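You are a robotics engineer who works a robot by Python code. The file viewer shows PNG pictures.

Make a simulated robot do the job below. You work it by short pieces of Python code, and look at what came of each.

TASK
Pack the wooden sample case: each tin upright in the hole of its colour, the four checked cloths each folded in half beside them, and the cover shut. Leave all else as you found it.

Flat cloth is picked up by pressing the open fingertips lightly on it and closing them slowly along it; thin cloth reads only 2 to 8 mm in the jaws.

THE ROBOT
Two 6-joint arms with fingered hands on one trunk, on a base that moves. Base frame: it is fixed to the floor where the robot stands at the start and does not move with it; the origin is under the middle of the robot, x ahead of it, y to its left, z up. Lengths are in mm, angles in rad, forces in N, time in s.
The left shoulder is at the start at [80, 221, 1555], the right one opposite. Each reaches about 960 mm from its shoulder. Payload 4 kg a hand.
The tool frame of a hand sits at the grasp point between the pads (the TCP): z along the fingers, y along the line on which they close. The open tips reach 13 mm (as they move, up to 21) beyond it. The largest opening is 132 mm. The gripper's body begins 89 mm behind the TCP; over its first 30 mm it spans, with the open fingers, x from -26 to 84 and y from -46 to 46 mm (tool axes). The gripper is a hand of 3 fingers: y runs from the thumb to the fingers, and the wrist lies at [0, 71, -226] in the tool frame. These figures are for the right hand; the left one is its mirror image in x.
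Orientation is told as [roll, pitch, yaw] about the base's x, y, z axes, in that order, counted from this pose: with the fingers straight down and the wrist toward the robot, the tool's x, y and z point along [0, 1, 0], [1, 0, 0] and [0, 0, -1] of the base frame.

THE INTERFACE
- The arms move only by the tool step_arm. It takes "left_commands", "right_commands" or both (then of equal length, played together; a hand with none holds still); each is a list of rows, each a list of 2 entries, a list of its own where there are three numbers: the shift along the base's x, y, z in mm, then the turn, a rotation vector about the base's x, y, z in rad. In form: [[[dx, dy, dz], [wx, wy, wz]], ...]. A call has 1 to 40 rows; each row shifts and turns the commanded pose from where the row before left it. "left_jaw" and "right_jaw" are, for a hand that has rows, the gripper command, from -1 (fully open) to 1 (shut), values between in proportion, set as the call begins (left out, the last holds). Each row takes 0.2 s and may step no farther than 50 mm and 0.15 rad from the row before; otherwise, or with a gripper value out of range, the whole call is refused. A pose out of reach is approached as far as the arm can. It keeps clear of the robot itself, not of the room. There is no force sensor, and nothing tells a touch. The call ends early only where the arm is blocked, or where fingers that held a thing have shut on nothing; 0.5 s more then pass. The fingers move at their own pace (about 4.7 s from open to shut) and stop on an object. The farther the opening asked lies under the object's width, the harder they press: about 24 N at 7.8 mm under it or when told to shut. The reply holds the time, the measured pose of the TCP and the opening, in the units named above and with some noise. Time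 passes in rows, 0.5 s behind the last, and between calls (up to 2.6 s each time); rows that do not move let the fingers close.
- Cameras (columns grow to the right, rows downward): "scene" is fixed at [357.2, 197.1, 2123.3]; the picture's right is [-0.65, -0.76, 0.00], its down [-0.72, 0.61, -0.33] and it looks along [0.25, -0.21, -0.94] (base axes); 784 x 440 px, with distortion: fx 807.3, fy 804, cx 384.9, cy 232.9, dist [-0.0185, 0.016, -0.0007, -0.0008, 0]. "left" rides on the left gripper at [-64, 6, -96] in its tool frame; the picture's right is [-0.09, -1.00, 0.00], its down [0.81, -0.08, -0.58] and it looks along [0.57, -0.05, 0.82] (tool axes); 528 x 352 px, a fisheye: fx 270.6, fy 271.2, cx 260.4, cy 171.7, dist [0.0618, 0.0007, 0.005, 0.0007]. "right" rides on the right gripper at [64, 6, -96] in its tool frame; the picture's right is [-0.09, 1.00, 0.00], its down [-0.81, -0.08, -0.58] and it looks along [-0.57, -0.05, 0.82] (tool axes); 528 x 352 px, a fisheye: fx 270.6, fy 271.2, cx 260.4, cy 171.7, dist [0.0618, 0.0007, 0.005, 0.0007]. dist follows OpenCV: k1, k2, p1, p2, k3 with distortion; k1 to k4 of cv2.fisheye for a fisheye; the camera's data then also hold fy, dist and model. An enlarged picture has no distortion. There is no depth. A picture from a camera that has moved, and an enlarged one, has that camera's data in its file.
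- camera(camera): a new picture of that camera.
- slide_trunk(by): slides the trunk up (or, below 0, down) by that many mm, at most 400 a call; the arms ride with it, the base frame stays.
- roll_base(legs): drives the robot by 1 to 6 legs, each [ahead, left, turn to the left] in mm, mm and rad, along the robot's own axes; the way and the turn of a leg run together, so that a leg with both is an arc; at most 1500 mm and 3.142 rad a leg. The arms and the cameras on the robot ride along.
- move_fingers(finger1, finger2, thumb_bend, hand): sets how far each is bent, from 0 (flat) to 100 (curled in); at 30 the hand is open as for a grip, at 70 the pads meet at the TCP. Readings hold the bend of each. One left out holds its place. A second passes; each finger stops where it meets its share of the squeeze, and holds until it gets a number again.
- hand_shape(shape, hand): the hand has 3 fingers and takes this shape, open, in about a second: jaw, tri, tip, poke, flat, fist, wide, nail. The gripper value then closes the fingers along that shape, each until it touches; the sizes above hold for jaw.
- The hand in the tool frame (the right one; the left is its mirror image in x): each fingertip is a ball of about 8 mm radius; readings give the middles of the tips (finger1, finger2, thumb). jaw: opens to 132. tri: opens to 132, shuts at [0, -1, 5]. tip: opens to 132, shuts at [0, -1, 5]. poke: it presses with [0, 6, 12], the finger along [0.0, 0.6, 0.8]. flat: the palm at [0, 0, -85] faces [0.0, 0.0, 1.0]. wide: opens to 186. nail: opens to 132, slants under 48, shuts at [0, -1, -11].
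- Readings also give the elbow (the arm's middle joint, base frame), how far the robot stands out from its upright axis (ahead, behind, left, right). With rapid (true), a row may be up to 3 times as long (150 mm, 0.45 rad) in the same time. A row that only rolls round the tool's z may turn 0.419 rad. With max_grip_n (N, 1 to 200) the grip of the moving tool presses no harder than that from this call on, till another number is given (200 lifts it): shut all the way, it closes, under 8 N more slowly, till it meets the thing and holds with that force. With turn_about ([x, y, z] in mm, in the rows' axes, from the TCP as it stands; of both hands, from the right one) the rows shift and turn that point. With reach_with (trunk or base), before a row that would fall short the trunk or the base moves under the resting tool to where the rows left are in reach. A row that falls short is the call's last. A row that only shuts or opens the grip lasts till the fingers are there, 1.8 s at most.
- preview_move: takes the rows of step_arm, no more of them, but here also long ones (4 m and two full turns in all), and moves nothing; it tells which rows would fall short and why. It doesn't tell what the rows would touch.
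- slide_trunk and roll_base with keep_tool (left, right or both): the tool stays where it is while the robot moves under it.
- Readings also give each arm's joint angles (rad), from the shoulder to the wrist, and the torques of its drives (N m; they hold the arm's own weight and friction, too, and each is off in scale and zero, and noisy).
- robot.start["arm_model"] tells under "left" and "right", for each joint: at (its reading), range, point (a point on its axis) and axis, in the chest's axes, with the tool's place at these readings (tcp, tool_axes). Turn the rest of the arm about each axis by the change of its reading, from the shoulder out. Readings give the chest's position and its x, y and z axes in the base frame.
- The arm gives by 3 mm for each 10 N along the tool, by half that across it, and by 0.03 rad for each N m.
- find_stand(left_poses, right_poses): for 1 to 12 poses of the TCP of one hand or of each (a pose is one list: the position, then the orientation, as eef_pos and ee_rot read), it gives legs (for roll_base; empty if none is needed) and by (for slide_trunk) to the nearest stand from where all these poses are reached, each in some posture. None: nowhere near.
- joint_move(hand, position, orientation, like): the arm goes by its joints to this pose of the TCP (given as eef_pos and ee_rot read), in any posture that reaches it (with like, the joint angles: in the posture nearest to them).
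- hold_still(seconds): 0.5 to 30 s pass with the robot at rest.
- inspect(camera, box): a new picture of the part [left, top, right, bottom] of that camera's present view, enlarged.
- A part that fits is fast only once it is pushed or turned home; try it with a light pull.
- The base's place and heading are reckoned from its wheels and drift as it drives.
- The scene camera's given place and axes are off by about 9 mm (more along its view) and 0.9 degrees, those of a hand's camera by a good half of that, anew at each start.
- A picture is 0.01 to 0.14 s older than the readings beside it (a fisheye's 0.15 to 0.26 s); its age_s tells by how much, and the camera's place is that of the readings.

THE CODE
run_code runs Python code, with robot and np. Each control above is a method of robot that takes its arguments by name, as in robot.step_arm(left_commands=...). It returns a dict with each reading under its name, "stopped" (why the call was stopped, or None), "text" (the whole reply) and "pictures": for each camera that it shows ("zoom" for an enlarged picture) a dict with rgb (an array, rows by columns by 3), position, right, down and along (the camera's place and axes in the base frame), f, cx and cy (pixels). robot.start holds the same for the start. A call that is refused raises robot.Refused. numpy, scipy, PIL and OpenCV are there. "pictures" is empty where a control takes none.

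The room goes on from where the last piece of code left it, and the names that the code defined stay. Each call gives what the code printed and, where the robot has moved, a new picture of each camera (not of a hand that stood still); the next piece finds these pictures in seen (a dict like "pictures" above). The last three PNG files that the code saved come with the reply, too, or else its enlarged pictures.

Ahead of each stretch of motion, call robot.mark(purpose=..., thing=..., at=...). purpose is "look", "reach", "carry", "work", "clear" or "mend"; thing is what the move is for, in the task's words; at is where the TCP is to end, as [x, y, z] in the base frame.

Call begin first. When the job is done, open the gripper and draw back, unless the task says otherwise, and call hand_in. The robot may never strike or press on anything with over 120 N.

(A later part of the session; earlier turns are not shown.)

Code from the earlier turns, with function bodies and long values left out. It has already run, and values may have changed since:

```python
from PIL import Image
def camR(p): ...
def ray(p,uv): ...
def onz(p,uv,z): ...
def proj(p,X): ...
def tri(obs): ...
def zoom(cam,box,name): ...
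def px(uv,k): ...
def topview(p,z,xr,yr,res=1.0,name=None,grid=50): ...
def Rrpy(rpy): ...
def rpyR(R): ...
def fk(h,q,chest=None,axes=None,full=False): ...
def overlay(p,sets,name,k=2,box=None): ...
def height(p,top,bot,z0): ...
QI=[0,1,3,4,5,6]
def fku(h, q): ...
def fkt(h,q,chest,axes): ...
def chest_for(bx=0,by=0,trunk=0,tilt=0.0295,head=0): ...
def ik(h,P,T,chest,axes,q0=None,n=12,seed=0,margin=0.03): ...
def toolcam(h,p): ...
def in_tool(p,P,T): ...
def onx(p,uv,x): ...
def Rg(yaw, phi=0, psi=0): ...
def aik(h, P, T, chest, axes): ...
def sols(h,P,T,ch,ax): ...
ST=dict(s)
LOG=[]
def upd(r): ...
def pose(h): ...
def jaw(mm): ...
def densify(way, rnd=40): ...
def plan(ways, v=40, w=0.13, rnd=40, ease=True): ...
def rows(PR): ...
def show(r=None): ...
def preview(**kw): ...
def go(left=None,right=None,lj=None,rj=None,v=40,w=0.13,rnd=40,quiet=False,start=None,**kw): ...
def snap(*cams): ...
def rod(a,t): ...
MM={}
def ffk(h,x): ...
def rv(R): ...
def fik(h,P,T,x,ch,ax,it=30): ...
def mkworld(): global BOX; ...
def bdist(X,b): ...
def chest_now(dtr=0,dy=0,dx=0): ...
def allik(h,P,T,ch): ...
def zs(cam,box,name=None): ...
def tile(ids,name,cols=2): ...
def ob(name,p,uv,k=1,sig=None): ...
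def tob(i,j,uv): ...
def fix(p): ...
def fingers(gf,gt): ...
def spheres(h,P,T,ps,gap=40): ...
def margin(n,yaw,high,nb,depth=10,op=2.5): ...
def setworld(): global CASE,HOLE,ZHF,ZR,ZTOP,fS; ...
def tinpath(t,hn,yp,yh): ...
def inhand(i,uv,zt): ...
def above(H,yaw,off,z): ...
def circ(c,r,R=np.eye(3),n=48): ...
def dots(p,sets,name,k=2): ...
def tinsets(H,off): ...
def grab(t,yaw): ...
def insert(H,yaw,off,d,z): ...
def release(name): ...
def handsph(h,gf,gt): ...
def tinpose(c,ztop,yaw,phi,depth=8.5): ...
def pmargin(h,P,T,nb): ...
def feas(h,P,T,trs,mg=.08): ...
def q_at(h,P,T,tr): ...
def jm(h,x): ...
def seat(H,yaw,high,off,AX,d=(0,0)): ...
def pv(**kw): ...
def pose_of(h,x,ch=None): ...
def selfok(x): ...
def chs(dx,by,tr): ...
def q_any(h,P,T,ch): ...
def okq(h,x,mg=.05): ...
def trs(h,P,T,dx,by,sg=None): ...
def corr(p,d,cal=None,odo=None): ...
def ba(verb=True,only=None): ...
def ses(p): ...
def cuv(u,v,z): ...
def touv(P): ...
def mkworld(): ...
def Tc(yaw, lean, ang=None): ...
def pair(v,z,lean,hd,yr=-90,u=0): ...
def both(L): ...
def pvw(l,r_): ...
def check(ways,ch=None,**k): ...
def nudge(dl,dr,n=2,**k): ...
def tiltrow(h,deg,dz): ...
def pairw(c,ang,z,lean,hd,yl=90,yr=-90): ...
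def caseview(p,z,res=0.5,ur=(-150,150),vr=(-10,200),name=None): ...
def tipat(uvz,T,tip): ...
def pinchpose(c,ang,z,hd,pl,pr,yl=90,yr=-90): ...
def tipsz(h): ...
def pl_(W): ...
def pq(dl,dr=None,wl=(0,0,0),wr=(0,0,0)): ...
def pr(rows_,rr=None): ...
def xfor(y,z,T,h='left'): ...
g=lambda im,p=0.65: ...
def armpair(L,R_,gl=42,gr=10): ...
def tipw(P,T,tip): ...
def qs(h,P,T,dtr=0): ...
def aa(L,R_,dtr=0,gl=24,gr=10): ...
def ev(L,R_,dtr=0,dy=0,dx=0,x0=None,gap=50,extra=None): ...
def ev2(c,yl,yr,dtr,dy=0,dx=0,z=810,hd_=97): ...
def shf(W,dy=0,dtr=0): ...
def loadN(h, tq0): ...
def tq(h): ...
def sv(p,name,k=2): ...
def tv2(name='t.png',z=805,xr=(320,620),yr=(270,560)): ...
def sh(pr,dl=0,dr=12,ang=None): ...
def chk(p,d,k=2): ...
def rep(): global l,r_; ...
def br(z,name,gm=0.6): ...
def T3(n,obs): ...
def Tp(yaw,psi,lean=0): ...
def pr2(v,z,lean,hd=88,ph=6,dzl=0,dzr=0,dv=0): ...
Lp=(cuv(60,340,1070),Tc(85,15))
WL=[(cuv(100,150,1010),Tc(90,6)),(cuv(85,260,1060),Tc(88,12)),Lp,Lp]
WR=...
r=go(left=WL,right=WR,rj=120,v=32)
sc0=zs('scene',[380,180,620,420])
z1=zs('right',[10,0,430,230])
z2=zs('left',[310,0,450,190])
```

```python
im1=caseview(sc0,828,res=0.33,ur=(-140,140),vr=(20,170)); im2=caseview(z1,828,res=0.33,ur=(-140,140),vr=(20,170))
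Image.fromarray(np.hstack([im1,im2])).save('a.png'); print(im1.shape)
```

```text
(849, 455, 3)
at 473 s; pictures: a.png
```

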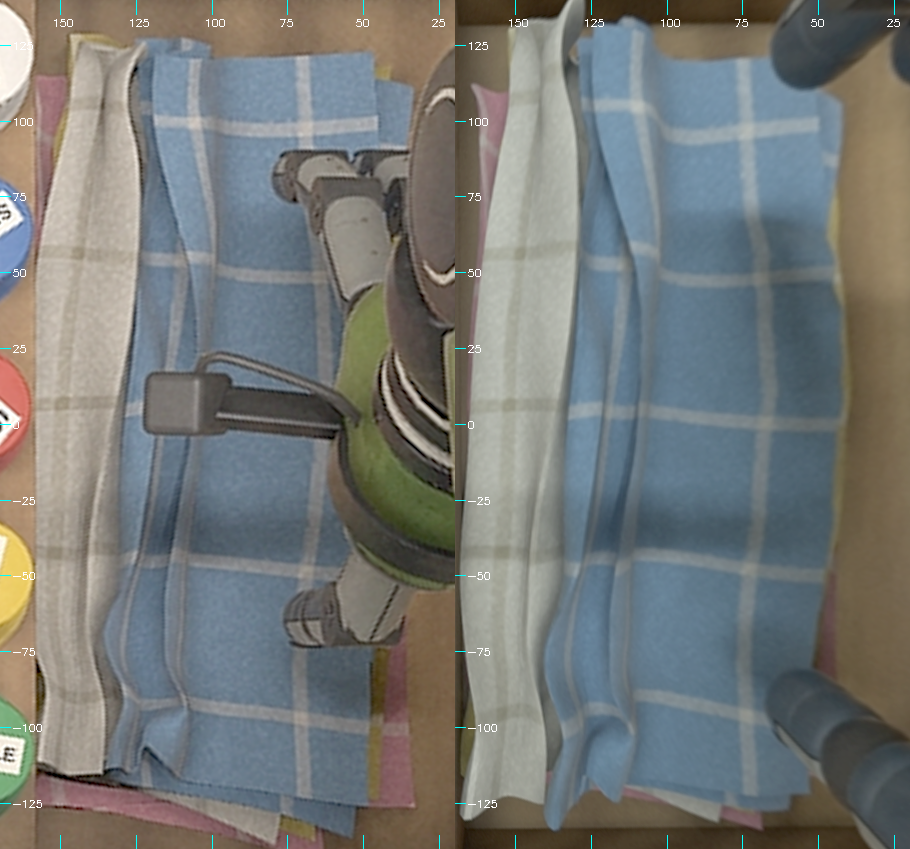

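```python
W=[(cuv(0,80,865),Tp(0,-5)),(cuv(0,78,846),Tp(0,-0.5))]
r=go(right=W,v=18,rnd=15)
q0={'right':tq('right')}
r=go(right=[(cuv(0,78,837.5),Tp(0,0))],v=5)
print(loadN('right',q0['right']),tipsz('right'),ST['right_bend'],ST['right_fingertips'])
p=snap('right'); br(p,'a.png',0.8)
z2=zs('left',[310,0,450,190]); br(z2,'b.png',0.7)
```

```text
left [543.9, 115.0, 1070.5] [-0.028, 0.258, 1.525] gap 27.0 q [-0.12, -0.14, 0.0, 2.03, 0.96, -1.67, 1.82] tq [0.8, 7.0, -1.2, 5.9, 1.0, 0.2, -0.0]
right [494.7, -149.3, 846.3] [-0.004, -0.009, 0.042] gap 119.7 q [-0.05, -0.05, 0.0, 1.35, 0.01, -1.96, 0.02] tq [-2.1, 8.0, -0.2, 6.5, -0.3, -0.2, 0.1]
chest [156.0, 54.1, 1587.4] lean [0.0283, 0.0002] base [110.4, 52.9, 0.012] t 475.4
 err right [ 0.3 -0.2  0.3] [-0.004, -0.0, 0.001] rows 4
left [543.8, 115.1, 1070.5] [-0.028, 0.258, 1.525] gap 27.0 q [-0.12, -0.14, 0.0, 2.03, 0.96, -1.67, 1.82] tq [0.7, 6.9, -1.2, 5.9, 1.0, 0.2, -0.1]
right [494.8, -148.8, 837.6] [0.002, -0.002, 0.042] gap 119.7 q [-0.05, -0.03, 0.0, 1.31, 0.01, -1.94, 0.02] tq [-2.5, 10.3, 0.1, 5.6, -0.4, 0.0, 0.2]
chest [156.0, 54.1, 1587.4] lean [0.0283, 0.0002] base [110.4, 52.9, 0.012] t 476.4
 err right [0.4 0.3 0.1] [0.002, -0.002, 0.001] rows 3
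[-3.3 -0.9  3.9] [832.4 833.4 833.8] [34.0, 34.0, 34.0] [[11.8, 68.0, 5.4], [-11.6, 68.6, 4.3], [-0.4, -68.5, 3.7]]
pic 474 right
zoom 475 left [310, 0, 450, 190] (528, 528, 3) 575.6
at 476 s; pictures: scene, right, a.png, b.png
```

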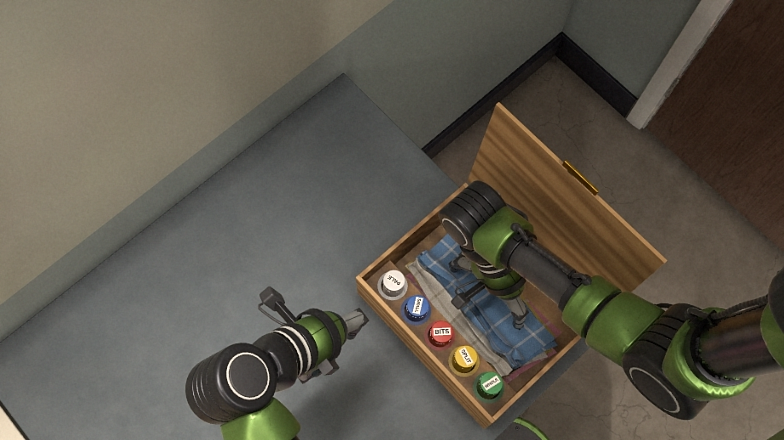

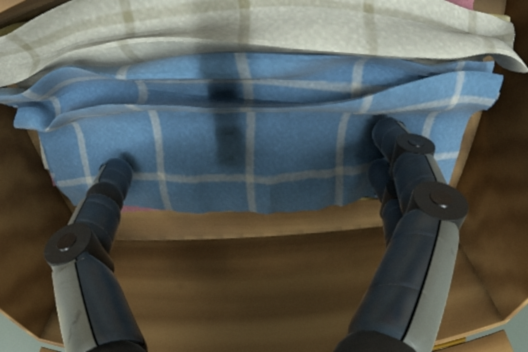

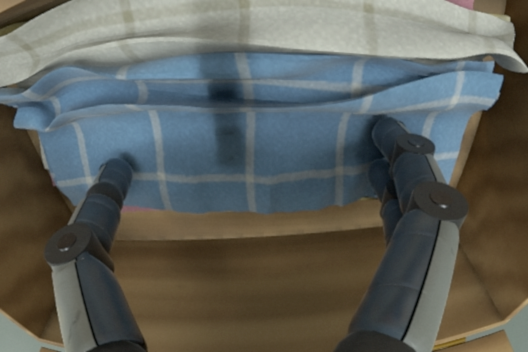

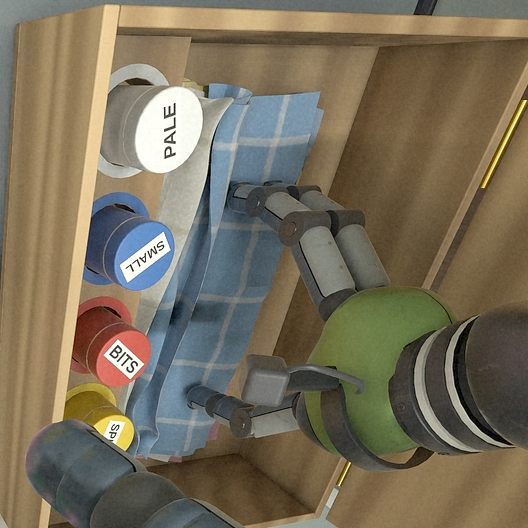

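```python
robot.mark(purpose='work',thing='blue cloth (smooth the fold)',at=cuv(0,51,835).round().tolist())
r=go(right=[(cuv(0,77,835.5),Tp(0,0)),(cuv(0,67,835),Tp(0,0))],v=4,rnd=1)
print(loadN('right',q0['right']),tipsz('right'))
p1=snap('right'); sc1=zs('scene',[380,180,620,420])
def cmpv(a,b,name='a.png',z=828):
    Image.fromarray(np.hstack([caseview(x,z,res=0.4,ur=(-145,145),vr=(0,170)) for x in (a,b)])).save(name)
cmpv(sc0,sc1); cmpv(p,p1,'b.png')
```

```text
left [543.8, 115.0, 1070.5] [-0.028, 0.258, 1.525] gap 27.0 q [-0.12, -0.14, 0.0, 2.03, 0.96, -1.67, 1.82] tq [0.9, 7.0, -1.1, 5.7, 1.0, 0.2, -0.1]
right [494.1, -159.9, 834.8] [0.002, 0.0, 0.042] gap 119.7 q [-0.01, -0.03, 0.0, 1.3, -0.01, -1.93, -0.02] tq [-2.2, 8.1, 0.8, 5.9, -0.4, -0.1, -0.0]
chest [156.0, 54.1, 1587.4] lean [0.0283, 0.0002] base [110.4, 52.9, 0.012] t 477.8
 err right [-0.8  0.1 -0.2] [0.002, 0.0, 0.001] rows 5
[-0.6 -0.1  2.1] [829.4 830.5 831.1]
pic 476 right
zoom 477 scene [380, 180, 620, 420] (443, 784, 3) 1480.6
at 478 s; pictures: scene, right, a.png, b.png
```

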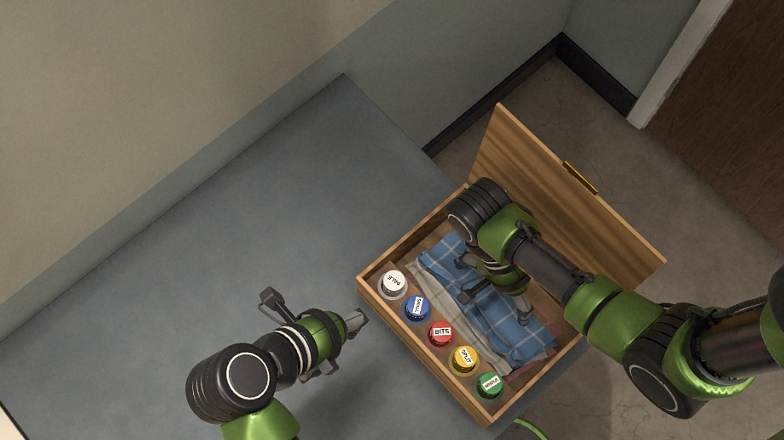

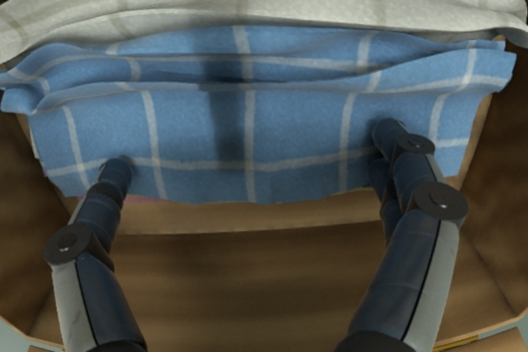

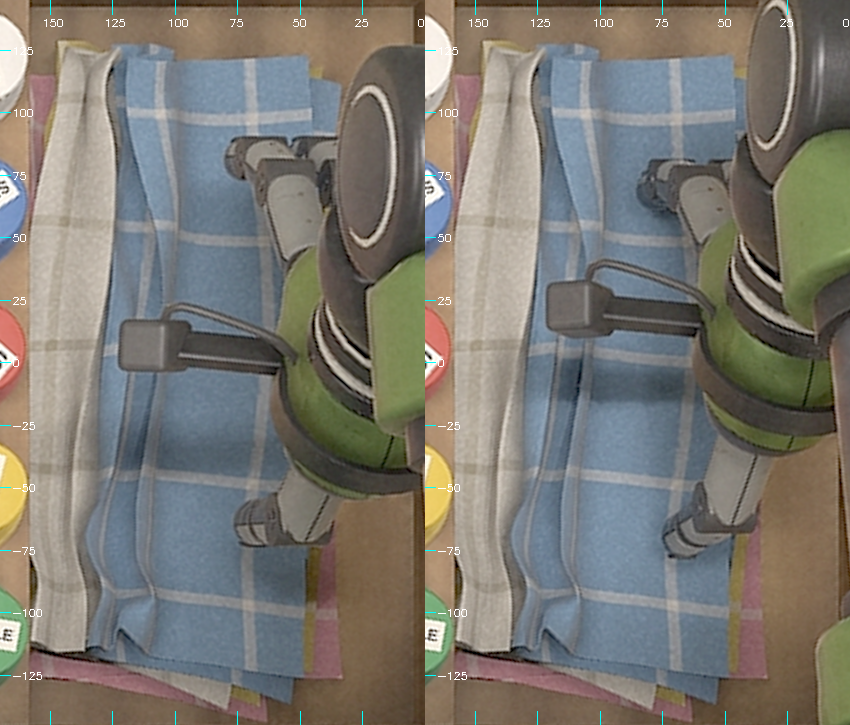

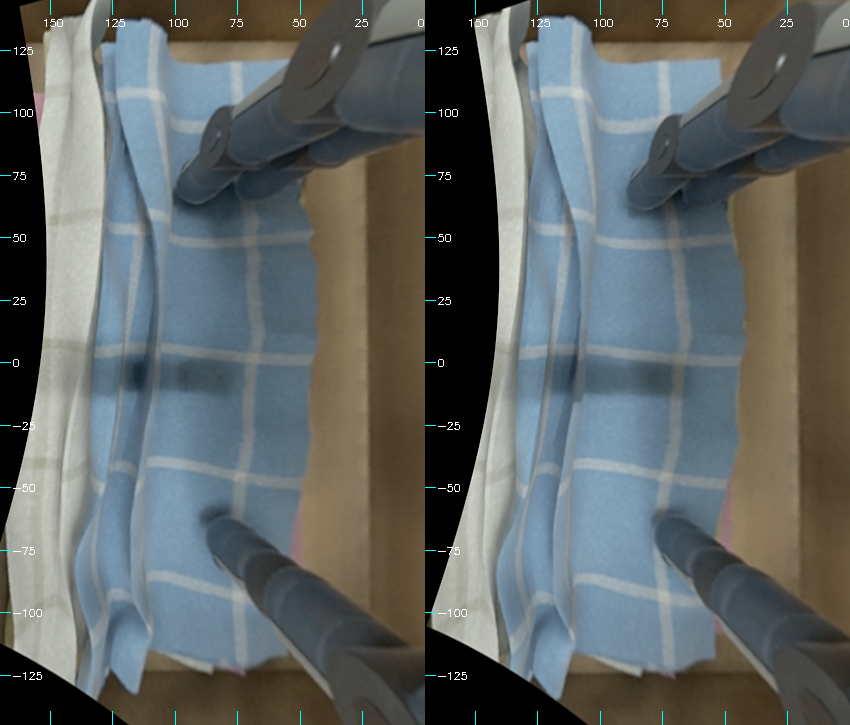

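```python
q0={'right':tq('right')}
r=go(right=[(cuv(0,67,831),Tp(0,-1))],v=3)
print(loadN('right',q0['right']),tipsz('right'),ST['right_bend'],ST['right_fingertips'])
z3=zs('right',[60,110,200,230]); br(z3,'a.png',0.8)
z4=zs('right',[330,90,470,210]); br(z4,'b.png',0.8)
```

```text
left [543.9, 115.0, 1070.4] [-0.028, 0.258, 1.525] gap 27.0 q [-0.12, -0.14, 0.0, 2.03, 0.96, -1.67, 1.82] tq [0.9, 7.4, -1.7, 5.8, 1.0, 0.2, -0.1]
right [494.9, -160.4, 831.8] [0.002, -0.009, 0.042] gap 119.7 q [-0.01, -0.03, 0.0, 1.29, -0.01, -1.92, -0.02] tq [-1.9, 9.0, 0.5, 6.1, -0.2, 0.1, 0.1]
chest [156.1, 54.1, 1587.5] lean [0.0284, 0.0002] base [110.4, 52.9, 0.012] t 478.7
 err right [ 0.  -0.4  0.8] [0.002, 0.009, 0.001] rows 3
[-1.2  0.4  0.5] [827.  828.1 827.5] [34.0, 34.0, 34.0] [[11.8, 68.0, 5.4], [-11.6, 68.6, 4.3], [-0.4, -68.5, 3.7]]
zoom 478 right [60, 110, 200, 230] (528, 528, 3) 799.3
zoom 479 right [330, 90, 470, 210] (528, 528, 3) 761.1
at 479 s; pictures: scene, right, a.png, b.png
```

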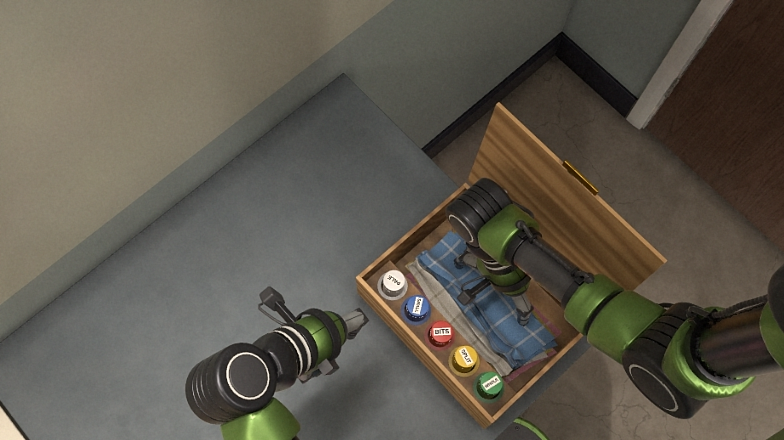

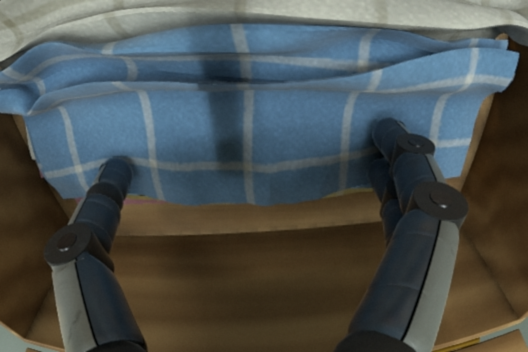

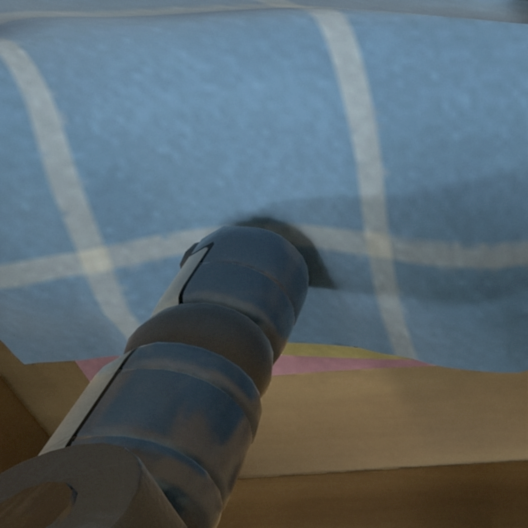

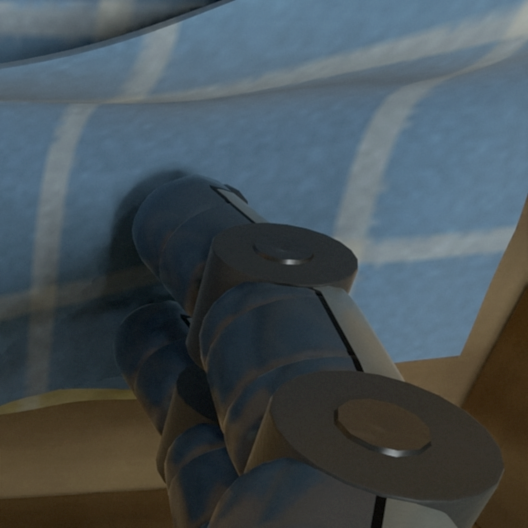

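```python
r=go(right=[(cuv(0,67,829.3),Tp(0,-0.7)),(cuv(0,60,829.3),Tp(0,-0.7))],v=3,rnd=0.5)
print(loadN('right',q0['right']),tipsz('right'),ST['right_bend'],ST['right_fingertips'])
p2=snap('right'); sc2=zs('scene',[380,180,620,420])
cmpv(sc1,sc2); cmpv(p1,p2,'b.png')
```

```text
left [543.7, 115.3, 1070.4] [-0.028, 0.258, 1.525] gap 27.0 q [-0.12, -0.14, 0.0, 2.03, 0.96, -1.67, 1.82] tq [1.1, 7.5, -1.6, 5.8, 1.1, 0.2, -0.1]
right [495.3, -166.2, 829.6] [-0.003, -0.014, 0.042] gap 119.5 q [0.0, -0.03, 0.0, 1.28, -0.02, -1.91, -0.03] tq [-2.2, 8.8, 0.9, 5.6, -0.5, 0.4, 0.1]
chest [155.7, 54.4, 1587.5] lean [0.0281, 0.0004] base [110.4, 52.9, 0.012] t 480.1
 err right [0.1 0.8 0.3] [-0.003, -0.002, 0.001] rows 5
[-2.   0.4  3.3] [825.1 826.3 824.9] [34.0, 33.0, 34.0] [[11.8, 68.0, 5.4], [-11.6, 68.6, 4.3], [-0.4, -68.5, 3.7]]
pic 480 right
zoom 481 scene [380, 180, 620, 420] (443, 784, 3) 1480.6
at 480 s; pictures: scene, right, a.png, b.png
```

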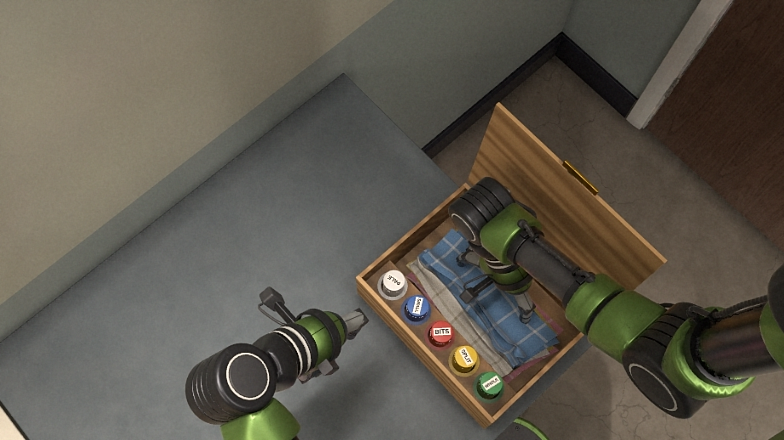

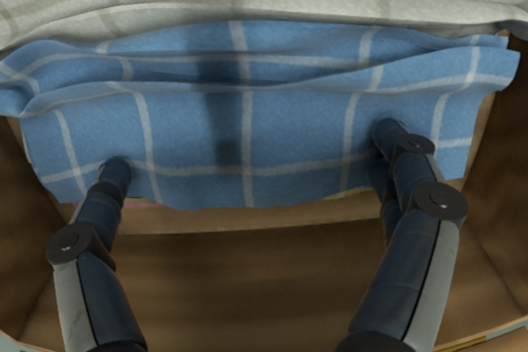

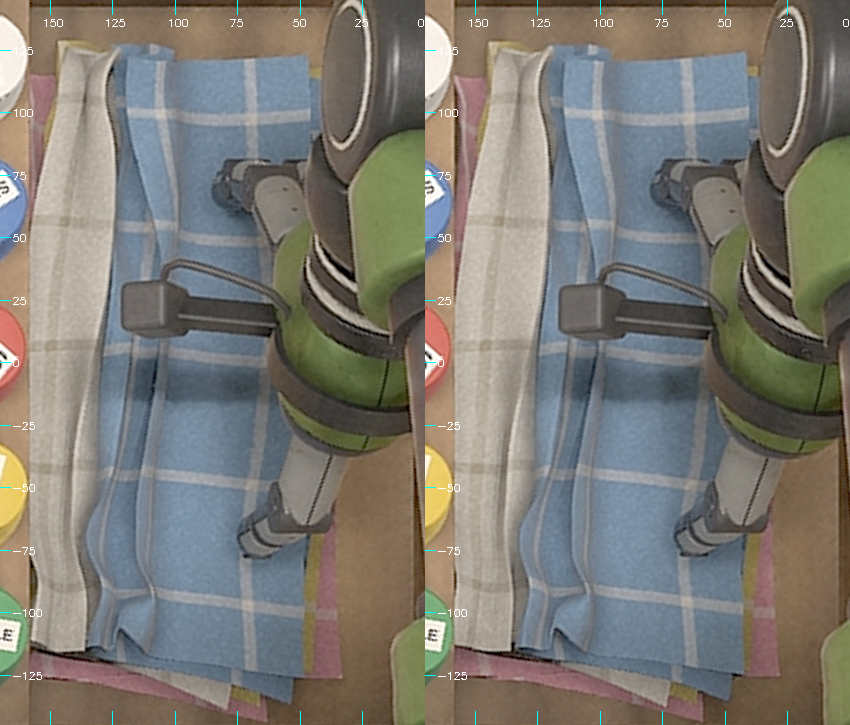

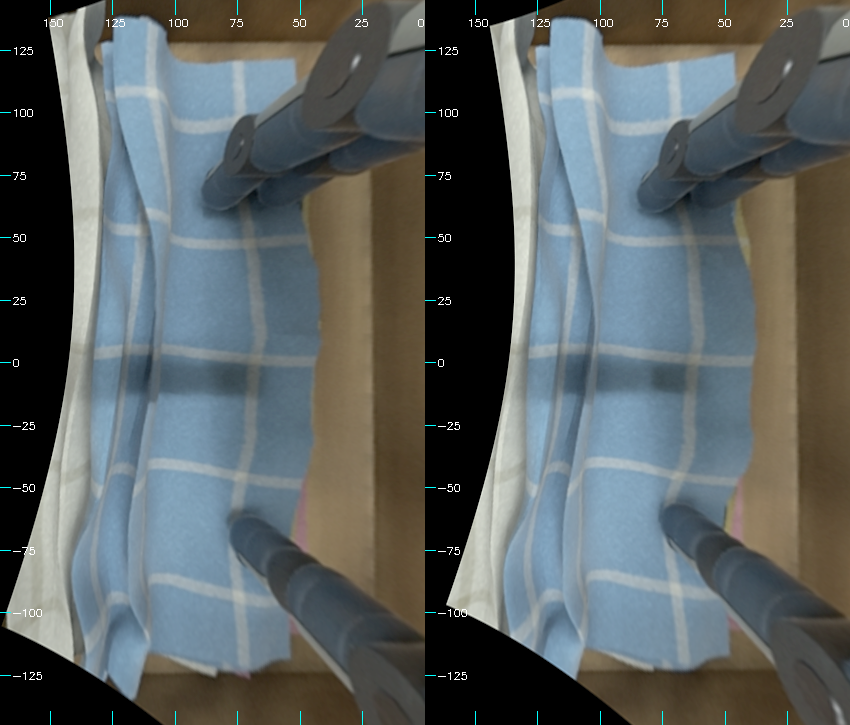

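```python
fts={}
for p in LOG:
    if 'ft' in p and p['cam']=='left':
        ft=np.array(p['ft']); fts[int(round((ft[0,1]+ft[1,1])/2-ft[2,1]-16))]=ft
for g in sorted(fts): print(g,fts[g].tolist())
# left spread
WL=[(cuv(35,220,1020),Tc(88,8)),(cuv(8,100,945),Tc(90,0)),(cuv(5,90,880),Tc(90,-2)),(cuv(5,90,830),Tc(90,-2))]
x=check({'left':[pose('left')]+WL},gap=44)
HG=np.array([-7.,901.])
def lidp(th,r,t=4,u=0):
    a=np.radians(th); q=HG+r*np.array([np.cos(a),np.sin(a)])+t*np.array([-np.sin(a),np.cos(a)]); return cuv(u,q[0],q[1])
for lam0 in (10,25,40):
    xs=x['left']; print('lam0',lam0)
    for th in (95.5,75,50,25,0):
        lam=np.interp(th,[0,95.5],[60,lam0])
        xs,e,ps=fik('left',lidp(th,235),Tc(90,lam),xs,*chest_now(),it=100); print('  ',th,round(lam),xs.round(2),round(e,1),ps[2].round())
```

```text
-14 [[-12.2, 3.2, 3.0], [12.3, 3.1, 2.2], [0.2, 0.7, -1.3]]
-13 [[-12.0, 4.7, 2.3], [12.3, 3.1, 2.2], [0.2, 0.7, -1.3]]
-7 [[-12.5, 4.1, 5.1], [11.7, 5.0, 5.0], [0.3, -4.1, 3.0]]
-6 [[-12.1, 6.6, 0.8], [11.8, -0.2, 3.1], [0.2, -6.8, -1.1]]
-5 [[-12.5, 7.0, 5.9], [11.9, 3.0, 5.0], [0.4, -5.8, 4.0]]
-4 [[-12.4, 7.4, 4.1], [12.2, 5.2, 1.9], [0.3, -6.2, 0.0]]
-3 [[-11.7, 6.2, 2.4], [12.8, 5.3, 2.8], [0.2, -7.0, -0.9]]
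-2 [[-12.4, 3.2, -1.1], [11.6, -3.0, 2.4], [0.5, -13.8, 0.4]]
-1 [[-12.0, 15.9, 2.3], [12.1, 7.0, 1.7], [-0.3, -3.1, -2.2]]
0 [[-12.6, 21.5, 4.9], [11.2, 7.0, 4.8], [-0.4, -1.8, 3.1]]
4 [[-11.6, 18.7, 0.6], [11.8, 10.1, 0.2], [0.4, -5.8, -5.5]]
5 [[-12.9, 12.6, 2.3], [12.0, 13.2, 3.2], [0.3, -7.7, 2.5]]
6 [[-12.1, 10.2, 4.2], [12.1, 10.4, 3.4], [0.0, -12.1, 1.6]]
14 [[-12.6, -6.2, -3.0], [12.3, 26.6, 5.4], [0.6, -20.2, 4.0]]
27 [[-12.3, 21.0, 5.5], [12.0, 21.5, 5.1], [0.4, -21.7, 3.7]]
28 [[-11.8, 21.4, 5.0], [11.3, 21.0, 5.9], [-0.3, -23.0, 3.8]]
29 [[-11.6, 29.4, 4.5], [11.8, 25.5, 5.3], [0.3, -17.7, 2.8]]
36 [[-12.0, 28.7, 5.4], [12.2, 20.3, 5.3], [-0.2, -27.9, 3.3]]
38 [[-12.0, 27.0, 5.3], [11.4, 11.4, 4.8], [0.3, -34.9, 4.8]]
42 [[-12.0, 27.7, 5.2], [11.9, 28.9, 5.0], [0.3, -29.9, 4.1]]
45 [[-11.9, 30.2, 4.5], [12.8, 29.9, 5.0], [0.1, -31.1, 3.6]]
47 [[-12.5, 30.8, 4.8], [11.8, 31.3, 5.2], [-0.2, -32.0, 4.2]]
48 [[-11.8, 35.0, 5.3], [12.0, 26.5, 4.7], [0.0, -33.0, 3.9]]
49 [[-12.2, 32.4, 5.4], [11.7, 32.1, 5.0], [0.0, -32.6, 3.9]]
51 [[-12.1, 32.9, 5.5], [11.3, 32.8, 4.6], [0.1, -34.3, 4.1]]
56 [[-11.9, 35.7, 4.7], [11.6, 35.9, 5.7], [-0.3, -35.7, 3.4]]
57 [[-12.2, 35.9, 4.8], [12.1, 36.2, 5.4], [-0.3, -36.6, 3.8]]
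59 [[-12.3, 38.9, 5.0], [12.4, 36.4, 5.5], [-0.9, -37.2, 3.9]]
61 [[-12.2, 37.9, 5.7], [12.5, 37.3, 5.8], [-0.3, -39.4, 3.7]]
70 [[-11.8, 41.9, 6.4], [11.2, 42.6, 5.7], [0.6, -44.2, 3.9]]
left n 11 ikerr 0.1 margin(j,row) (0.4, 5, 1) step 0.20 end [-0.91, 0.31, 0.84, 0.59, -0.66, 2.12] {'wallR': (20, 58, 11), 'lid': (32, 58, 10), 'table': (13, 48, 11), 'rack': (14, 36, 11), 'tins': (21, 38, 11)}
   REACH left 901
lam0 10
   95.5 10 [-1.02  0.38  1.59  0.4  -1.2   2.62] 0.0 [ 317.  127. 1249.]
   75 21 [-0.87  0.11  1.89  0.63 -1.12  2.45] 0.0 [ 273.  217. 1215.]
   50 34 [-0.61 -0.17  1.94  1.1  -1.03  1.96] 0.1 [ 200.  291. 1210.]
   25 47 [-0.33 -0.25  1.64  1.58 -1.21  1.37] 0.0 [ 170.  293. 1214.]
   0 60 [-0.18 -0.03  0.92  1.83 -1.53  0.83] 0.0 [ 248.  272. 1209.]
lam0 25
   95.5 25 [-0.97  0.25  1.69  0.63 -0.97  2.46] 0.0 [ 298.  171. 1229.]
   75 33 [-0.81  0.01  1.89  0.88 -0.95  2.25] 0.0 [ 253.  245. 1210.]
   50 42 [-0.56 -0.2   1.89  1.32 -1.01  1.77] 0.0 [ 190.  296. 1212.]
   25 51 [-0.31 -0.24  1.59  1.66 -1.25  1.3 ] 0.0 [ 172.  291. 1214.]
   0 60 [-0.18 -0.03  0.92  1.83 -1.53  0.83] 0.0 [ 248.  272. 1209.]
lam0 40
   95.5 40 [-0.91  0.14  1.69  1.   -0.75  2.14] 0.0 [ 278.  206. 1218.]
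   75 44 [-0.76 -0.05  1.85  1.22 -0.84  1.95] 0.0 [ 236.  264. 1209.]
   50 50 [-0.52 -0.22  1.82  1.54 -1.02  1.58] 0.0 [ 184.  298. 1212.]
   25 55 [-0.29 -0.23  1.53  1.74 -1.29  1.23] 0.0 [ 176.  289. 1213.]
   0 60 [-0.18 -0.03  0.92  1.83 -1.53  0.83] 0.0 [ 248.  272. 1209.]
at 480 s; pictures: none, as the robot has not moved
```

```python
W0=[(cuv(0,64,846),Tp(0,-1)),(cuv(-2,78,895),Tp(0,-10)),(cuv(-20,85,950),Tp(0,-23))]
cands={
 'a':[(cuv(-120,80,985),Tp(0,-30)),(cuv(-230,50,985),Tp(0,-25)),(cuv(-260,-60,985),Tp(0,-25))],
 'b':[(cuv(-120,85,975),Tp(-20,-28)),(cuv(-215,70,965),Tp(-40,-15)),(cuv(-260,-30,960),Tp(-50,-10))],
 'c':[(cuv(-120,85,975),Tp(10,-28)),(cuv(-215,50,965),Tp(25,-25)),(cuv(-250,-50,960),Tp(40,-20))],
}
for k,W in cands.items():
    print(k); check({'right':[pose('right')]+W0+W},gap=120)
    WW=W0+W
    print('   ',pvw([pose('left')]*len(WW),WW))
```

```text
a
right n 13 ikerr 0.1 margin(j,row) (0.04, 5, 1) step 0.95 end [1.72, -0.68, 2.21, -0.23, -1.49, -1.74] {'wallN': (30, 48, 6), 'wallR': (37, 39, 0), 'lid': (21, 19, 11), 'table': (12, 48, 0), 'tins': (37, 16, 0)}
    right hand would fall short: row 5, 6 (row 5: the arm would meet the robot's body; short by 43.0 mm and 0.035 rad; another posture of the arm reaches the last pose; with reach_with the robot looks for a place from which 
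b
right n 14 ikerr 0.0 margin(j,row) (0.04, 5, 1) step 0.54 end [1.33, -0.68, 2.14, -0.22, -1.92, -0.52] {'wallN': (24, 48, 6), 'wallR': (37, 39, 0), 'lid': (20, 18, 12), 'table': (12, 48, 0), 'tins': (37, 16, 0)}
    right hand would fall short: row 6 (row 6: the arm would meet the robot's body; short by 102.0 mm and 0.175 rad; another posture of the arm reaches the last pose; with reach_with the robot looks for a place from which th
c
right n 12 ikerr 0.1 margin(j,row) (0.04, 5, 1) step 0.71 end [1.47, -0.68, 2.15, -0.27, -1.26, -2.14] {'wallN': (27, 48, 6), 'wallR': (37, 39, 0), 'lid': (28, 19, 11), 'table': (12, 48, 0), 'tins': (37, 16, 0)}
    right hand would fall short: row 5, 6 (row 5: the arm would meet the robot's body; short by 48.0 mm and 0.122 rad; another posture of the arm reaches the last pose; with reach_with the robot looks for a place from which
at 480 s; pictures: scene
```

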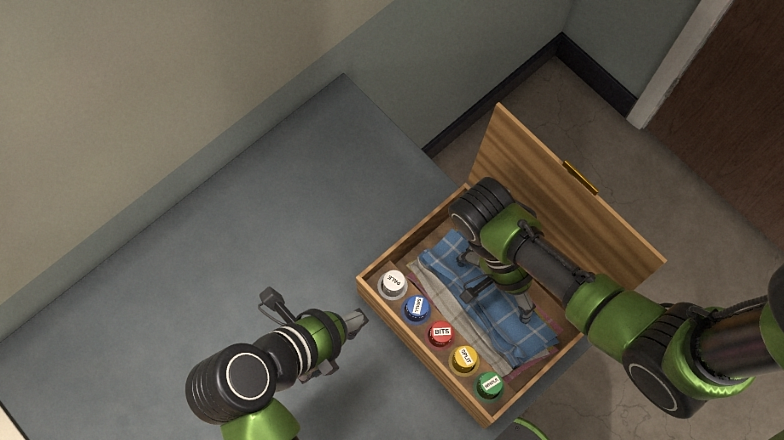

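```python
BOX['tab']=(lidp(95.5,247,4),np.array([32,4,10.]),BOX['lid'][2])
print(BOX['lid'][0],lidp(95.5,120,4))
WR=[(cuv(0,63,848),Tp(0,-1)),(cuv(-2,80,897),Tp(0,-11)),(cuv(-5,100,985),Tp(0,-30)),(cuv(0,100,1110),Tp(0,-52)),(cuv(0,70,1235),Tp(0,-70)),(cuv(-5,-50,1275),Tp(0,-74)),(cuv(-20,-220,1250),Tp(0,-68))]
L_=pose('left')
WL=[L_,L_,L_,L_,(cuv(50,320,1070),Tc(86,13)),(cuv(30,215,1020),Tc(88,8)),(cuv(5,92,940),Tc(90,-1))]
x=check({'left':[L_]+WL,'right':[pose('right')]+WR},gap=120)
print(pvw(WL,WR))
ch=chest_now(-55); dn=np.array(ST['chest axes'])[2]*-55
x2=check({'left':[(WL[-1][0]+dn,WL[-1][1]),(cuv(5,90,830),Tc(90,-2))],'right':[(WR[-1][0]+dn,WR[-1][1])]*2},ch=ch,gap=76,x0=x)
WLid=[(lidp(th,235),Tc(90,np.interp(th,[0,95.5],[60,20]))) for th in (95.5,75,50,25,0)]
x3=check({'left':WLid,'right':[(WR[-1][0]+dn,WR[-1][1])]*5},ch=ch,gap=20,x0=x2,skip=('lid','tab'))
```

```text
[ 498.75 -253.45 1022.64] [ 498.59 -249.45 1020.06]
left n 20 ikerr 0.1 margin(j,row) (0.34, 5, 1) step 0.13 end [-0.91, 0.17, 1.38, 0.44, -1.0, 2.36] {'wallR': (33, 48, 20), 'lid': (30, 48, 20), 'tins': (34, 18, 20)}
right n 20 ikerr 0.1 margin(j,row) (-0.2, 3, 13) step 0.42 end [1.34, -0.07, 2.34, 0.59, -2.08, -1.03] {'wallR': (37, 39, 0), 'lid': (35, 11, 0), 'table': (12, 48, 0), 'tins': (37, 16, 0), 'tab': (36, 48, 14)}
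arm-arm 117 at row 5
right hand would fall short: row 5, 6, 7 (row 5: joint 3 at its end (1 is at the shoulder); short by 65.0 mm and 0.157 rad; no clear posture reaches the last pose from here; it does with the base -71.0 mm ahead and 71.0 
left n 3 ikerr 0.0 margin(j,row) (0.66, 6, 1) step 0.12 end [-0.91, 0.22, 1.14, 0.48, -0.85, 2.28] {'wallR': (16, 58, 3), 'lid': (31, 58, 2), 'table': (12, 48, 3), 'rack': (8, 34, 3), 'tins': (16, 38, 2)}
right n 3 ikerr 0.0 margin(j,row) (-0.07, 5, 3) step 0.00 end [1.34, -0.07, 2.34, 0.59, -2.08, -1.03] {}
arm-arm 161 at row 0
left n 11 ikerr 0.1 margin(j,row) (0.42, 6, 1) step 0.22 end [-0.18, -0.15, 1.25, 1.82, -1.47, 1.04] {'wallL': (-7, 19, 11), 'rack': (18, 18, 11), 'tins': (14, 18, 10)}
right n 11 ikerr 0.0 margin(j,row) (-0.07, 5, 11) step 0.00 end [1.34, -0.07, 2.34, 0.59, -2.08, -1.03] {}
arm-arm 119 at row 0
at 480 s; pictures: scene
```

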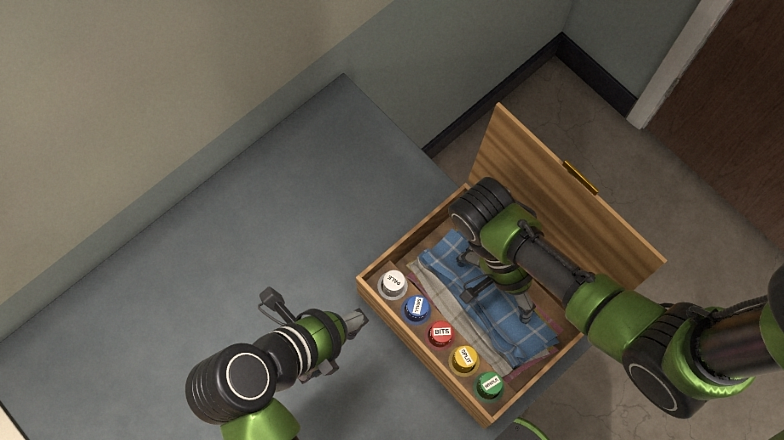

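```python
m=MM['right']; ch0=chest_now()
xs0=np.array(ST['right_joint angles'])[QI]
for (v,z) in [(100,985),(100,1110),(70,1220),(-40,1250),(-200,1230)]:
    best=[]
    for u in (-20,20,60,100):
        for yaw in (-30,-15,0):
            for psi in range(-20,-91,-10):
                x,e,ps=fik('right',cuv(u,v,z),Tp(yaw,psi),np.array([0.2,-0.3,2.1,0,-1.8,0]),*ch0,it=40)
                mg=np.minimum(x-m['lo'],m['hi']-x).min()
                if e<1: best.append((round(mg,2),u,yaw,psi,x.round(2).tolist()))
    best.sort(reverse=True); print(v,z)
    for u in (-20,20,60,100):
        print('   ',[b for b in best if b[1]==u][:2])
```

```text
100 985
    [(np.float64(0.61), -20, -30, -80, [-1.12, -0.54, 1.78, -0.75, -1.34, 1.84]), (np.float64(0.61), -20, -30, -90, [-1.22, -0.49, 1.62, -0.91, -1.4, 2.01])]
    [(np.float64(0.71), 20, -30, -90, [-1.0, -0.45, 1.6, -0.96, -1.25, 1.87]), (np.float64(0.66), 20, -30, -80, [-0.91, -0.49, 1.75, -0.76, -1.22, 1.67])]
    [(np.float64(0.76), 60, -30, -90, [-0.83, -0.39, 1.57, -0.98, -1.14, 1.75]), (np.float64(0.73), 60, -30, -80, [-0.76, -0.42, 1.72, -0.76, -1.14, 1.53])]
    [(np.float64(0.83), 100, -30, -90, [-0.7, -0.32, 1.53, -0.99, -1.05, 1.66]), (np.float64(0.81), 100, -30, -80, [-0.64, -0.35, 1.67, -0.74, -1.09, 1.42])]
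100 1110
    [(np.float64(0.39), -20, -30, -90, [-1.24, -0.62, 2.08, -0.88, -1.62, 1.77]), (np.float64(0.38), -20, -15, -90, [-1.27, -0.77, 2.13, -0.92, -1.38, 1.7])]
    [(np.float64(0.51), 20, -30, -90, [-1.02, -0.57, 2.06, -0.9, -1.46, 1.61]), (np.float64(0.43), 20, -15, -90, [-0.92, -0.72, 2.12, -0.91, -1.13, 1.45])]
    [(np.float64(0.54), 60, -30, -90, [-0.84, -0.5, 2.02, -0.89, -1.35, 1.47]), (np.float64(0.47), 60, -15, -90, [-0.69, -0.65, 2.09, -0.84, -0.99, 1.24])]
    [(np.float64(0.59), 100, -30, -90, [-0.71, -0.42, 1.98, -0.87, -1.27, 1.36]), (np.float64(0.51), 100, -15, -90, [-0.55, -0.56, 2.06, -0.76, -0.93, 1.07])]
70 1220
    [(np.float64(0.12), -20, -30, -90, [-1.18, -0.73, 2.45, -0.91, -1.73, 1.53]), (np.float64(0.07), -20, -15, -90, [-1.15, -0.94, 2.5, -0.89, -1.41, 1.47])]
    [(np.float64(0.14), 20, -30, -90, [-0.92, -0.66, 2.42, -0.88, -1.56, 1.34]), (np.float64(0.08), 20, -15, -90, [-0.73, -0.85, 2.48, -0.78, -1.14, 1.12])]
    [(np.float64(0.18), 60, -30, -90, [-0.74, -0.57, 2.38, -0.83, -1.46, 1.18]), (np.float64(0.12), 60, -15, -90, [-0.51, -0.73, 2.45, -0.65, -1.07, 0.87])]
    [(np.float64(0.23), 100, -30, -90, [-0.61, -0.47, 2.33, -0.78, -1.4, 1.06]), (np.float64(0.16), 100, -15, -90, [-0.4, -0.61, 2.4, -0.55, -1.06, 0.72])]
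-40 1250
    [(np.float64(0.03), -20, 0, -90, [1.38, -0.75, 2.54, 0.88, -1.58, -1.3]), (np.float64(-0.02), -20, -15, -90, [1.09, -0.95, 2.59, 0.74, -1.08, -1.02])]
    [(np.float64(0.04), 20, 0, -90, [1.06, -0.71, 2.52, 0.79, -1.37, -1.07]), (np.float64(-0.0), 20, -30, -90, [-0.04, -0.84, 2.57, -0.49, -0.96, 0.66])]
    [(np.float64(0.07), 60, 0, -90, [0.82, -0.63, 2.49, 0.67, -1.25, -0.86]), (np.float64(0.04), 60, -30, -90, [-0.04, -0.7, 2.53, -0.46, -1.05, 0.6])]
    [(np.float64(0.12), 100, 0, -90, [0.65, -0.53, 2.45, 0.56, -1.2, -0.69]), (np.float64(0.1), 100, -30, -90, [-0.03, -0.56, 2.47, -0.44, -1.12, 0.56])]
-200 1230
    [(np.float64(0.26), -20, 0, -90, [1.47, -0.26, 2.2, 0.92, -1.74, -1.24]), (np.float64(0.24), -20, -15, -90, [1.42, -0.43, 2.32, 0.82, -1.49, -1.07])]
    [(np.float64(0.36), 20, 0, -90, [1.33, -0.24, 2.19, 0.88, -1.64, -1.15]), (np.float64(0.26), 20, -15, -90, [1.24, -0.4, 2.31, 0.74, -1.38, -0.94])]
    [(np.float64(0.4), 60, 0, -90, [1.19, -0.21, 2.17, 0.83, -1.55, -1.06]), (np.float64(0.3), 60, 0, -80, [1.14, -0.16, 2.24, 0.67, -1.71, -0.95])]
    [(np.float64(0.44), 100, 0, -90, [1.07, -0.17, 2.13, 0.78, -1.48, -0.97]), (np.float64(0.35), 100, 0, -80, [1.03, -0.11, 2.2, 0.62, -1.65, -0.87])]
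at 480 s; pictures: none, as the robot has not moved
```

```python
W0=[(cuv(0,63,848),Tp(0,-1)),(cuv(-2,80,897),Tp(0,-11)),(cuv(-25,90,955),Tp(-5,-22))]
res=[]
for yaw in (-90,-70,-45,-20,0):
  for psi in (0,-12,-24):
    for v in (110,60,10):
      for z in (940,990):
        T=Tp(yaw,psi); P=cuv(-230,v,z)
        x,e,ps=fik('right',P,T,np.array([0.4,-0.6,2.1,0,-1.8,0.5]),*ch0,it=40)
        S=spheres('right',P,T,ps,40); U=np.array([touv(s[:3]) for s in S])
        ins=(U[:,2]-S[:,3]<1160)
        um=(U[ins,0]+S[ins,3]).max()
        u=-230-(um+172)
        P=cuv(u,v,z); x,e,ps=fik('right',P,T,x,*ch0,it=40)
        mg=np.minimum(x-m['lo'],m['hi']-x).min()
        if mg>0.03 and e<1: res.append((yaw,psi,v,z,round(u),round(mg,2),x.round(2).tolist()))
print(len(res))
for a in res:
    yaw,psi,v,z,u=a[:5]
    WW=W0+[(cuv(-130,(90+v)/2,975),Tp(yaw*0.55,(psi-25)/2)),(cuv(u,v,z),Tp(yaw,psi))]
    print(a,pvw([pose('left')]*len(WW),WW)[:130])
```

```text
48, np.float64(0.13), [-0.97, -1.03, 2.31, 0.23, -1.12, 2.07]) every row is in reach
(-70, -24, 10, 940, -248, np.float64(0.25), [1.25, -0.91, 2.14, 0.01, -1.5, -0.06]) right hand would fall short: row 5 (row 5: the arm would meet the robot's body; short by 67.0 mm and 0.297 rad; another posture of
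(-70, -24, 10, 990, -248, np.float64(0.19), [1.28, -0.96, 2.3, 0.0, -1.61, -0.09]) right hand would fall short: row 5 (row 5: the arm would meet the robot's body; short by 65.0 mm and 0.297 rad; another posture of
(-45, 0, 110, 940, -274, np.float64(0.18), [0.24, -0.88, 2.11, 0.34, -1.82, 0.49]) every row is in reach
(-45, 0, 110, 990, -251, np.float64(0.06), [0.15, -0.87, 2.26, 0.41, -1.94, 0.64]) every row is in reach
(-45, 0, 60, 940, -274, np.float64(0.04), [0.92, -0.8, 2.09, -0.1, -1.97, -0.18]) right hand would fall short: row 5 (row 5: the arm would meet the robot's body; short by 81.0 mm and 0.227 rad; no clear posture r
(-45, -12, 110, 940, -240, np.float64(0.27), [-0.49, -0.88, 2.14, 0.45, -1.42, 1.13]) every row is in reach
(-45, -12, 110, 990, -235, np.float64(0.23), [-0.46, -0.92, 2.3, 0.44, -1.54, 1.16]) every row is in reach
(-45, -12, 60, 940, -240, np.float64(0.28), [0.53, -0.87, 2.14, 0.12, -1.72, 0.21]) right hand would fall short: row 5 (row 5: the arm would meet the robot's body; short by 29.0 mm and 0.087 rad; no clear posture r
(-45, -12, 60, 990, -235, np.float64(0.17), [0.5, -0.91, 2.3, 0.14, -1.84, 0.26]) right hand would fall short: row 5 (row 5: the arm would meet the robot's body; short by 25.0 mm and 0.087 rad; no clear posture r
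(-45, -12, 10, 940, -240, np.float64(0.21), [1.02, -0.77, 2.12, -0.11, -1.8, -0.27]) right hand would fall short: row 5 (row 5: the arm would meet the robot's body; short by 95.0 mm and 0.279 rad; no clear posture r
(-45, -12, 10, 990, -235, np.float64(0.08), [0.99, -0.81, 2.28, -0.09, -1.93, -0.25]) right hand would fall short: row 5 (row 5: the arm would meet the robot's body; short by 89.0 mm and 0.279 rad; no clear posture r
(-45, -24, 110, 940, -219, np.float64(0.31), [-1.11, -0.84, 2.13, 0.26, -1.21, 1.78]) every row is in reach
(-45, -24, 110, 990, -219, np.float64(0.26), [-1.13, -0.89, 2.29, 0.25, -1.31, 1.83]) every row is in reach
(-45, -24, 60, 940, -219, np.float64(0.23), [-0.25, -0.93, 2.14, 0.23, -1.35, 0.94]) every row is in reach
(-45, -24, 60, 990, -219, np.float64(0.16), [-0.26, -0.99, 2.31, 0.23, -1.44, 0.97]) every row is in reach
(-45, -24, 10, 940, -219, np.float64(0.28), [0.93, -0.87, 2.14, -0.03, -1.52, -0.17]) right hand would fall short: row 5 (row 5: the arm would meet the robot's body; short by 63.0 mm and 0.227 rad; no clear posture r
(-45, -24, 10, 990, -219, np.float64(0.23), [0.95, -0.92, 2.3, -0.03, -1.63, -0.2]) right hand would fall short: row 5 (row 5: the arm would meet the robot's body; short by 60.0 mm and 0.227 rad; no clear posture r
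(-20, 0, 110, 940, -290, np.float64(0.23), [-0.32, -0.88, 2.11, 0.4, -1.78, 0.61]) right hand would fall short: row 4 (row 4: joint 5 at its end (1 is at the shoulder); short by 12.0 mm and 0.035 rad; another post
(-20, 0, 60, 940, -290, np.float64(0.11), [0.66, -0.85, 2.1, -0.21, -1.89, -0.34]) right hand would fall short: row 4, 5 (row 4: joint 5 at its end (1 is at the shoulder); short by 24.0 mm and 0.052 rad; no clear 
(-20, 0, 10, 940, -290, np.float64(0.17), [1.06, -0.74, 2.08, -0.45, -1.84, -0.76]) right hand would fall short: row 4, 5 (row 4: joint 5 at its end (1 is at the shoulder); short by 28.0 mm and 0.052 rad; no clear 
(-20, -12, 110, 940, -245, np.float64(0.28), [-0.63, -0.87, 2.14, 0.37, -1.55, 0.88]) every row is in reach
(-20, -12, 110, 990, -226, np.float64(0.27), [-0.49, -0.88, 2.3, 0.34, -1.74, 0.8]) every row is in reach
(-20, -12, 60, 940, -245, np.float64(0.27), [0.39, -0.88, 2.14, -0.03, -1.72, -0.07]) right hand would fall short: row 5 (row 5: the arm would meet the robot's body; short by 18.0 mm and 0.035 rad; no clear posture r
(-20, -12, 60, 990, -226, np.float64(0.14), [0.28, -0.89, 2.3, 0.02, -1.87, 0.03]) right hand would fall short: row 5 (row 5: the arm would meet the robot's body; short by 5.0 mm and 0.017 rad; no clear posture re
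(-20, -12, 10, 940, -245, np.float64(0.3), [0.98, -0.79, 2.12, -0.27, -1.7, -0.64]) right hand would fall short: row 5 (row 5: the arm would meet the robot's body; short by 98.0 mm and 0.14 rad; no clear posture re
(-20, -12, 10, 990, -226, np.float64(0.12), [0.82, -0.8, 2.28, -0.22, -1.88, -0.53]) right hand would fall short: row 5 (row 5: the arm would meet the robot's body; short by 80.0 mm and 0.14 rad; no clear posture re
(-20, -24, 110, 940, -216, np.float64(0.29), [-1.09, -0.87, 2.13, 0.26, -1.31, 1.33]) every row is in reach
(-20, -24, 110, 990, -216, np.float64(0.23), [-1.11, -0.92, 2.3, 0.25, -1.41, 1.38]) every row is in reach
(-20, -24, 60, 940, -216, np.float64(0.22), [0.08, -0.94, 2.14, 0.07, -1.45, 0.22]) every row is in reach
(-20, -24, 60, 990, -216, np.float64(0.15), [0.09, -1.0, 2.31, 0.07, -1.55, 0.22]) every row is in reach
(-20, -24, 10, 940, -216, np.float64(0.3), [1.07, -0.85, 2.13, -0.17, -1.47, -0.72]) right hand would fall short: row 5 (row 5: the arm would meet the robot's body; short by 77.0 mm and 0.122 rad; no clear posture r
(-20, -24, 10, 990, -216, np.float64(0.25), [1.09, -0.9, 2.3, -0.17, -1.58, -0.76]) right hand would fall short: row 5 (row 5: the arm would meet the robot's body; short by 74.0 mm and 0.122 rad; no clear posture r
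(0, 0, 110, 940, -295, np.float64(0.23), [-0.73, -0.85, 2.1, 0.42, -1.78, 0.68]) right hand would fall short: row 4, 5 (row 4: joint 5 at its end (1 is at the shoulder); short by 33.0 mm and 0.07 rad; another po
(0, 0, 60, 940, -295, np.float64(0.13), [0.24, -0.88, 2.11, -0.18, -1.88, -0.27]) right hand would fall short: row 4, 5 (row 4: joint 5 at its end (1 is at the shoulder); short by 34.0 mm and 0.07 rad; no clear p
(0, 0, 10, 940, -295, np.float64(0.3), [0.92, -0.8, 2.09, -0.54, -1.7, -0.91]) right hand would fall short: row 4, 5 (row 4: joint 5 at its end (1 is at the shoulder); short by 37.0 mm and 0.07 rad; no clear p
(0, -12, 110, 940, -246, np.float64(0.3), [-0.73, -0.86, 2.14, 0.29, -1.64, 0.67]) every row is in reach
(0, -12, 110, 990, -225, np.float64(0.18), [-0.56, -0.86, 2.29, 0.23, -1.83, 0.54]) every row is in reach
(0, -12, 60, 940, -246, np.float64(0.26), [0.24, -0.89, 2.14, -0.12, -1.7, -0.26]) every row is in reach
(0, -12, 60, 990, -225, np.float64(0.14), [0.16, -0.88, 2.3, -0.09, -1.86, -0.19]) every row is in reach
(0, -12, 10, 940, -246, np.float64(0.34), [0.92, -0.81, 2.13, -0.37, -1.59, -0.91]) right hand would fall short: row 5 (row 5: the arm would meet the robot's body; short by 98.0 mm and 0.087 rad; no clear posture r
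(0, -12, 10, 990, -225, np.float64(0.21), [0.74, -0.81, 2.28, -0.32, -1.8, -0.79]) right hand would fall short: row 5 (row 5: the arm would meet the robot's body; short by 78.0 mm and 0.087 rad; no clear posture r
(0, -24, 110, 940, -214, np.float64(0.27), [-0.98, -0.89, 2.14, 0.21, -1.4, 0.9]) every row is in reach
(0, -24, 110, 990, -214, np.float64(0.21), [-1.0, -0.94, 2.3, 0.21, -1.51, 0.94]) every row is in reach
(0, -24, 60, 940, -214, np.float64(0.22), [0.4, -0.93, 2.14, -0.1, -1.44, -0.4]) right hand would fall short: row 5 (row 5: the arm would meet the robot's body; short by 13.0 mm and 0.0 rad; no clear posture rea
(0, -24, 60, 990, -214, np.float64(0.16), [0.41, -0.99, 2.31, -0.11, -1.54, -0.43]) right hand would fall short: row 5 (row 5: the arm would meet the robot's body; short by 12.0 mm and 0.0 rad; no clear posture rea
(0, -24, 10, 940, -214, np.float64(0.32), [1.13, -0.83, 2.13, -0.23, -1.4, -1.11]) right hand would fall short: row 5 (row 5: the arm would meet the robot's body; short by 87.0 mm and 0.0 rad; no clear posture rea
(0, -24, 10, 990, -214, np.float64(0.27), [1.15, -0.88, 2.29, -0.23, -1.51, -1.15]) right hand would fall short: row 5 (row 5: the arm would meet the robot's body; short by 82.0 mm and 0.0 rad; no clear posture rea
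at 480 s; pictures: scene
```

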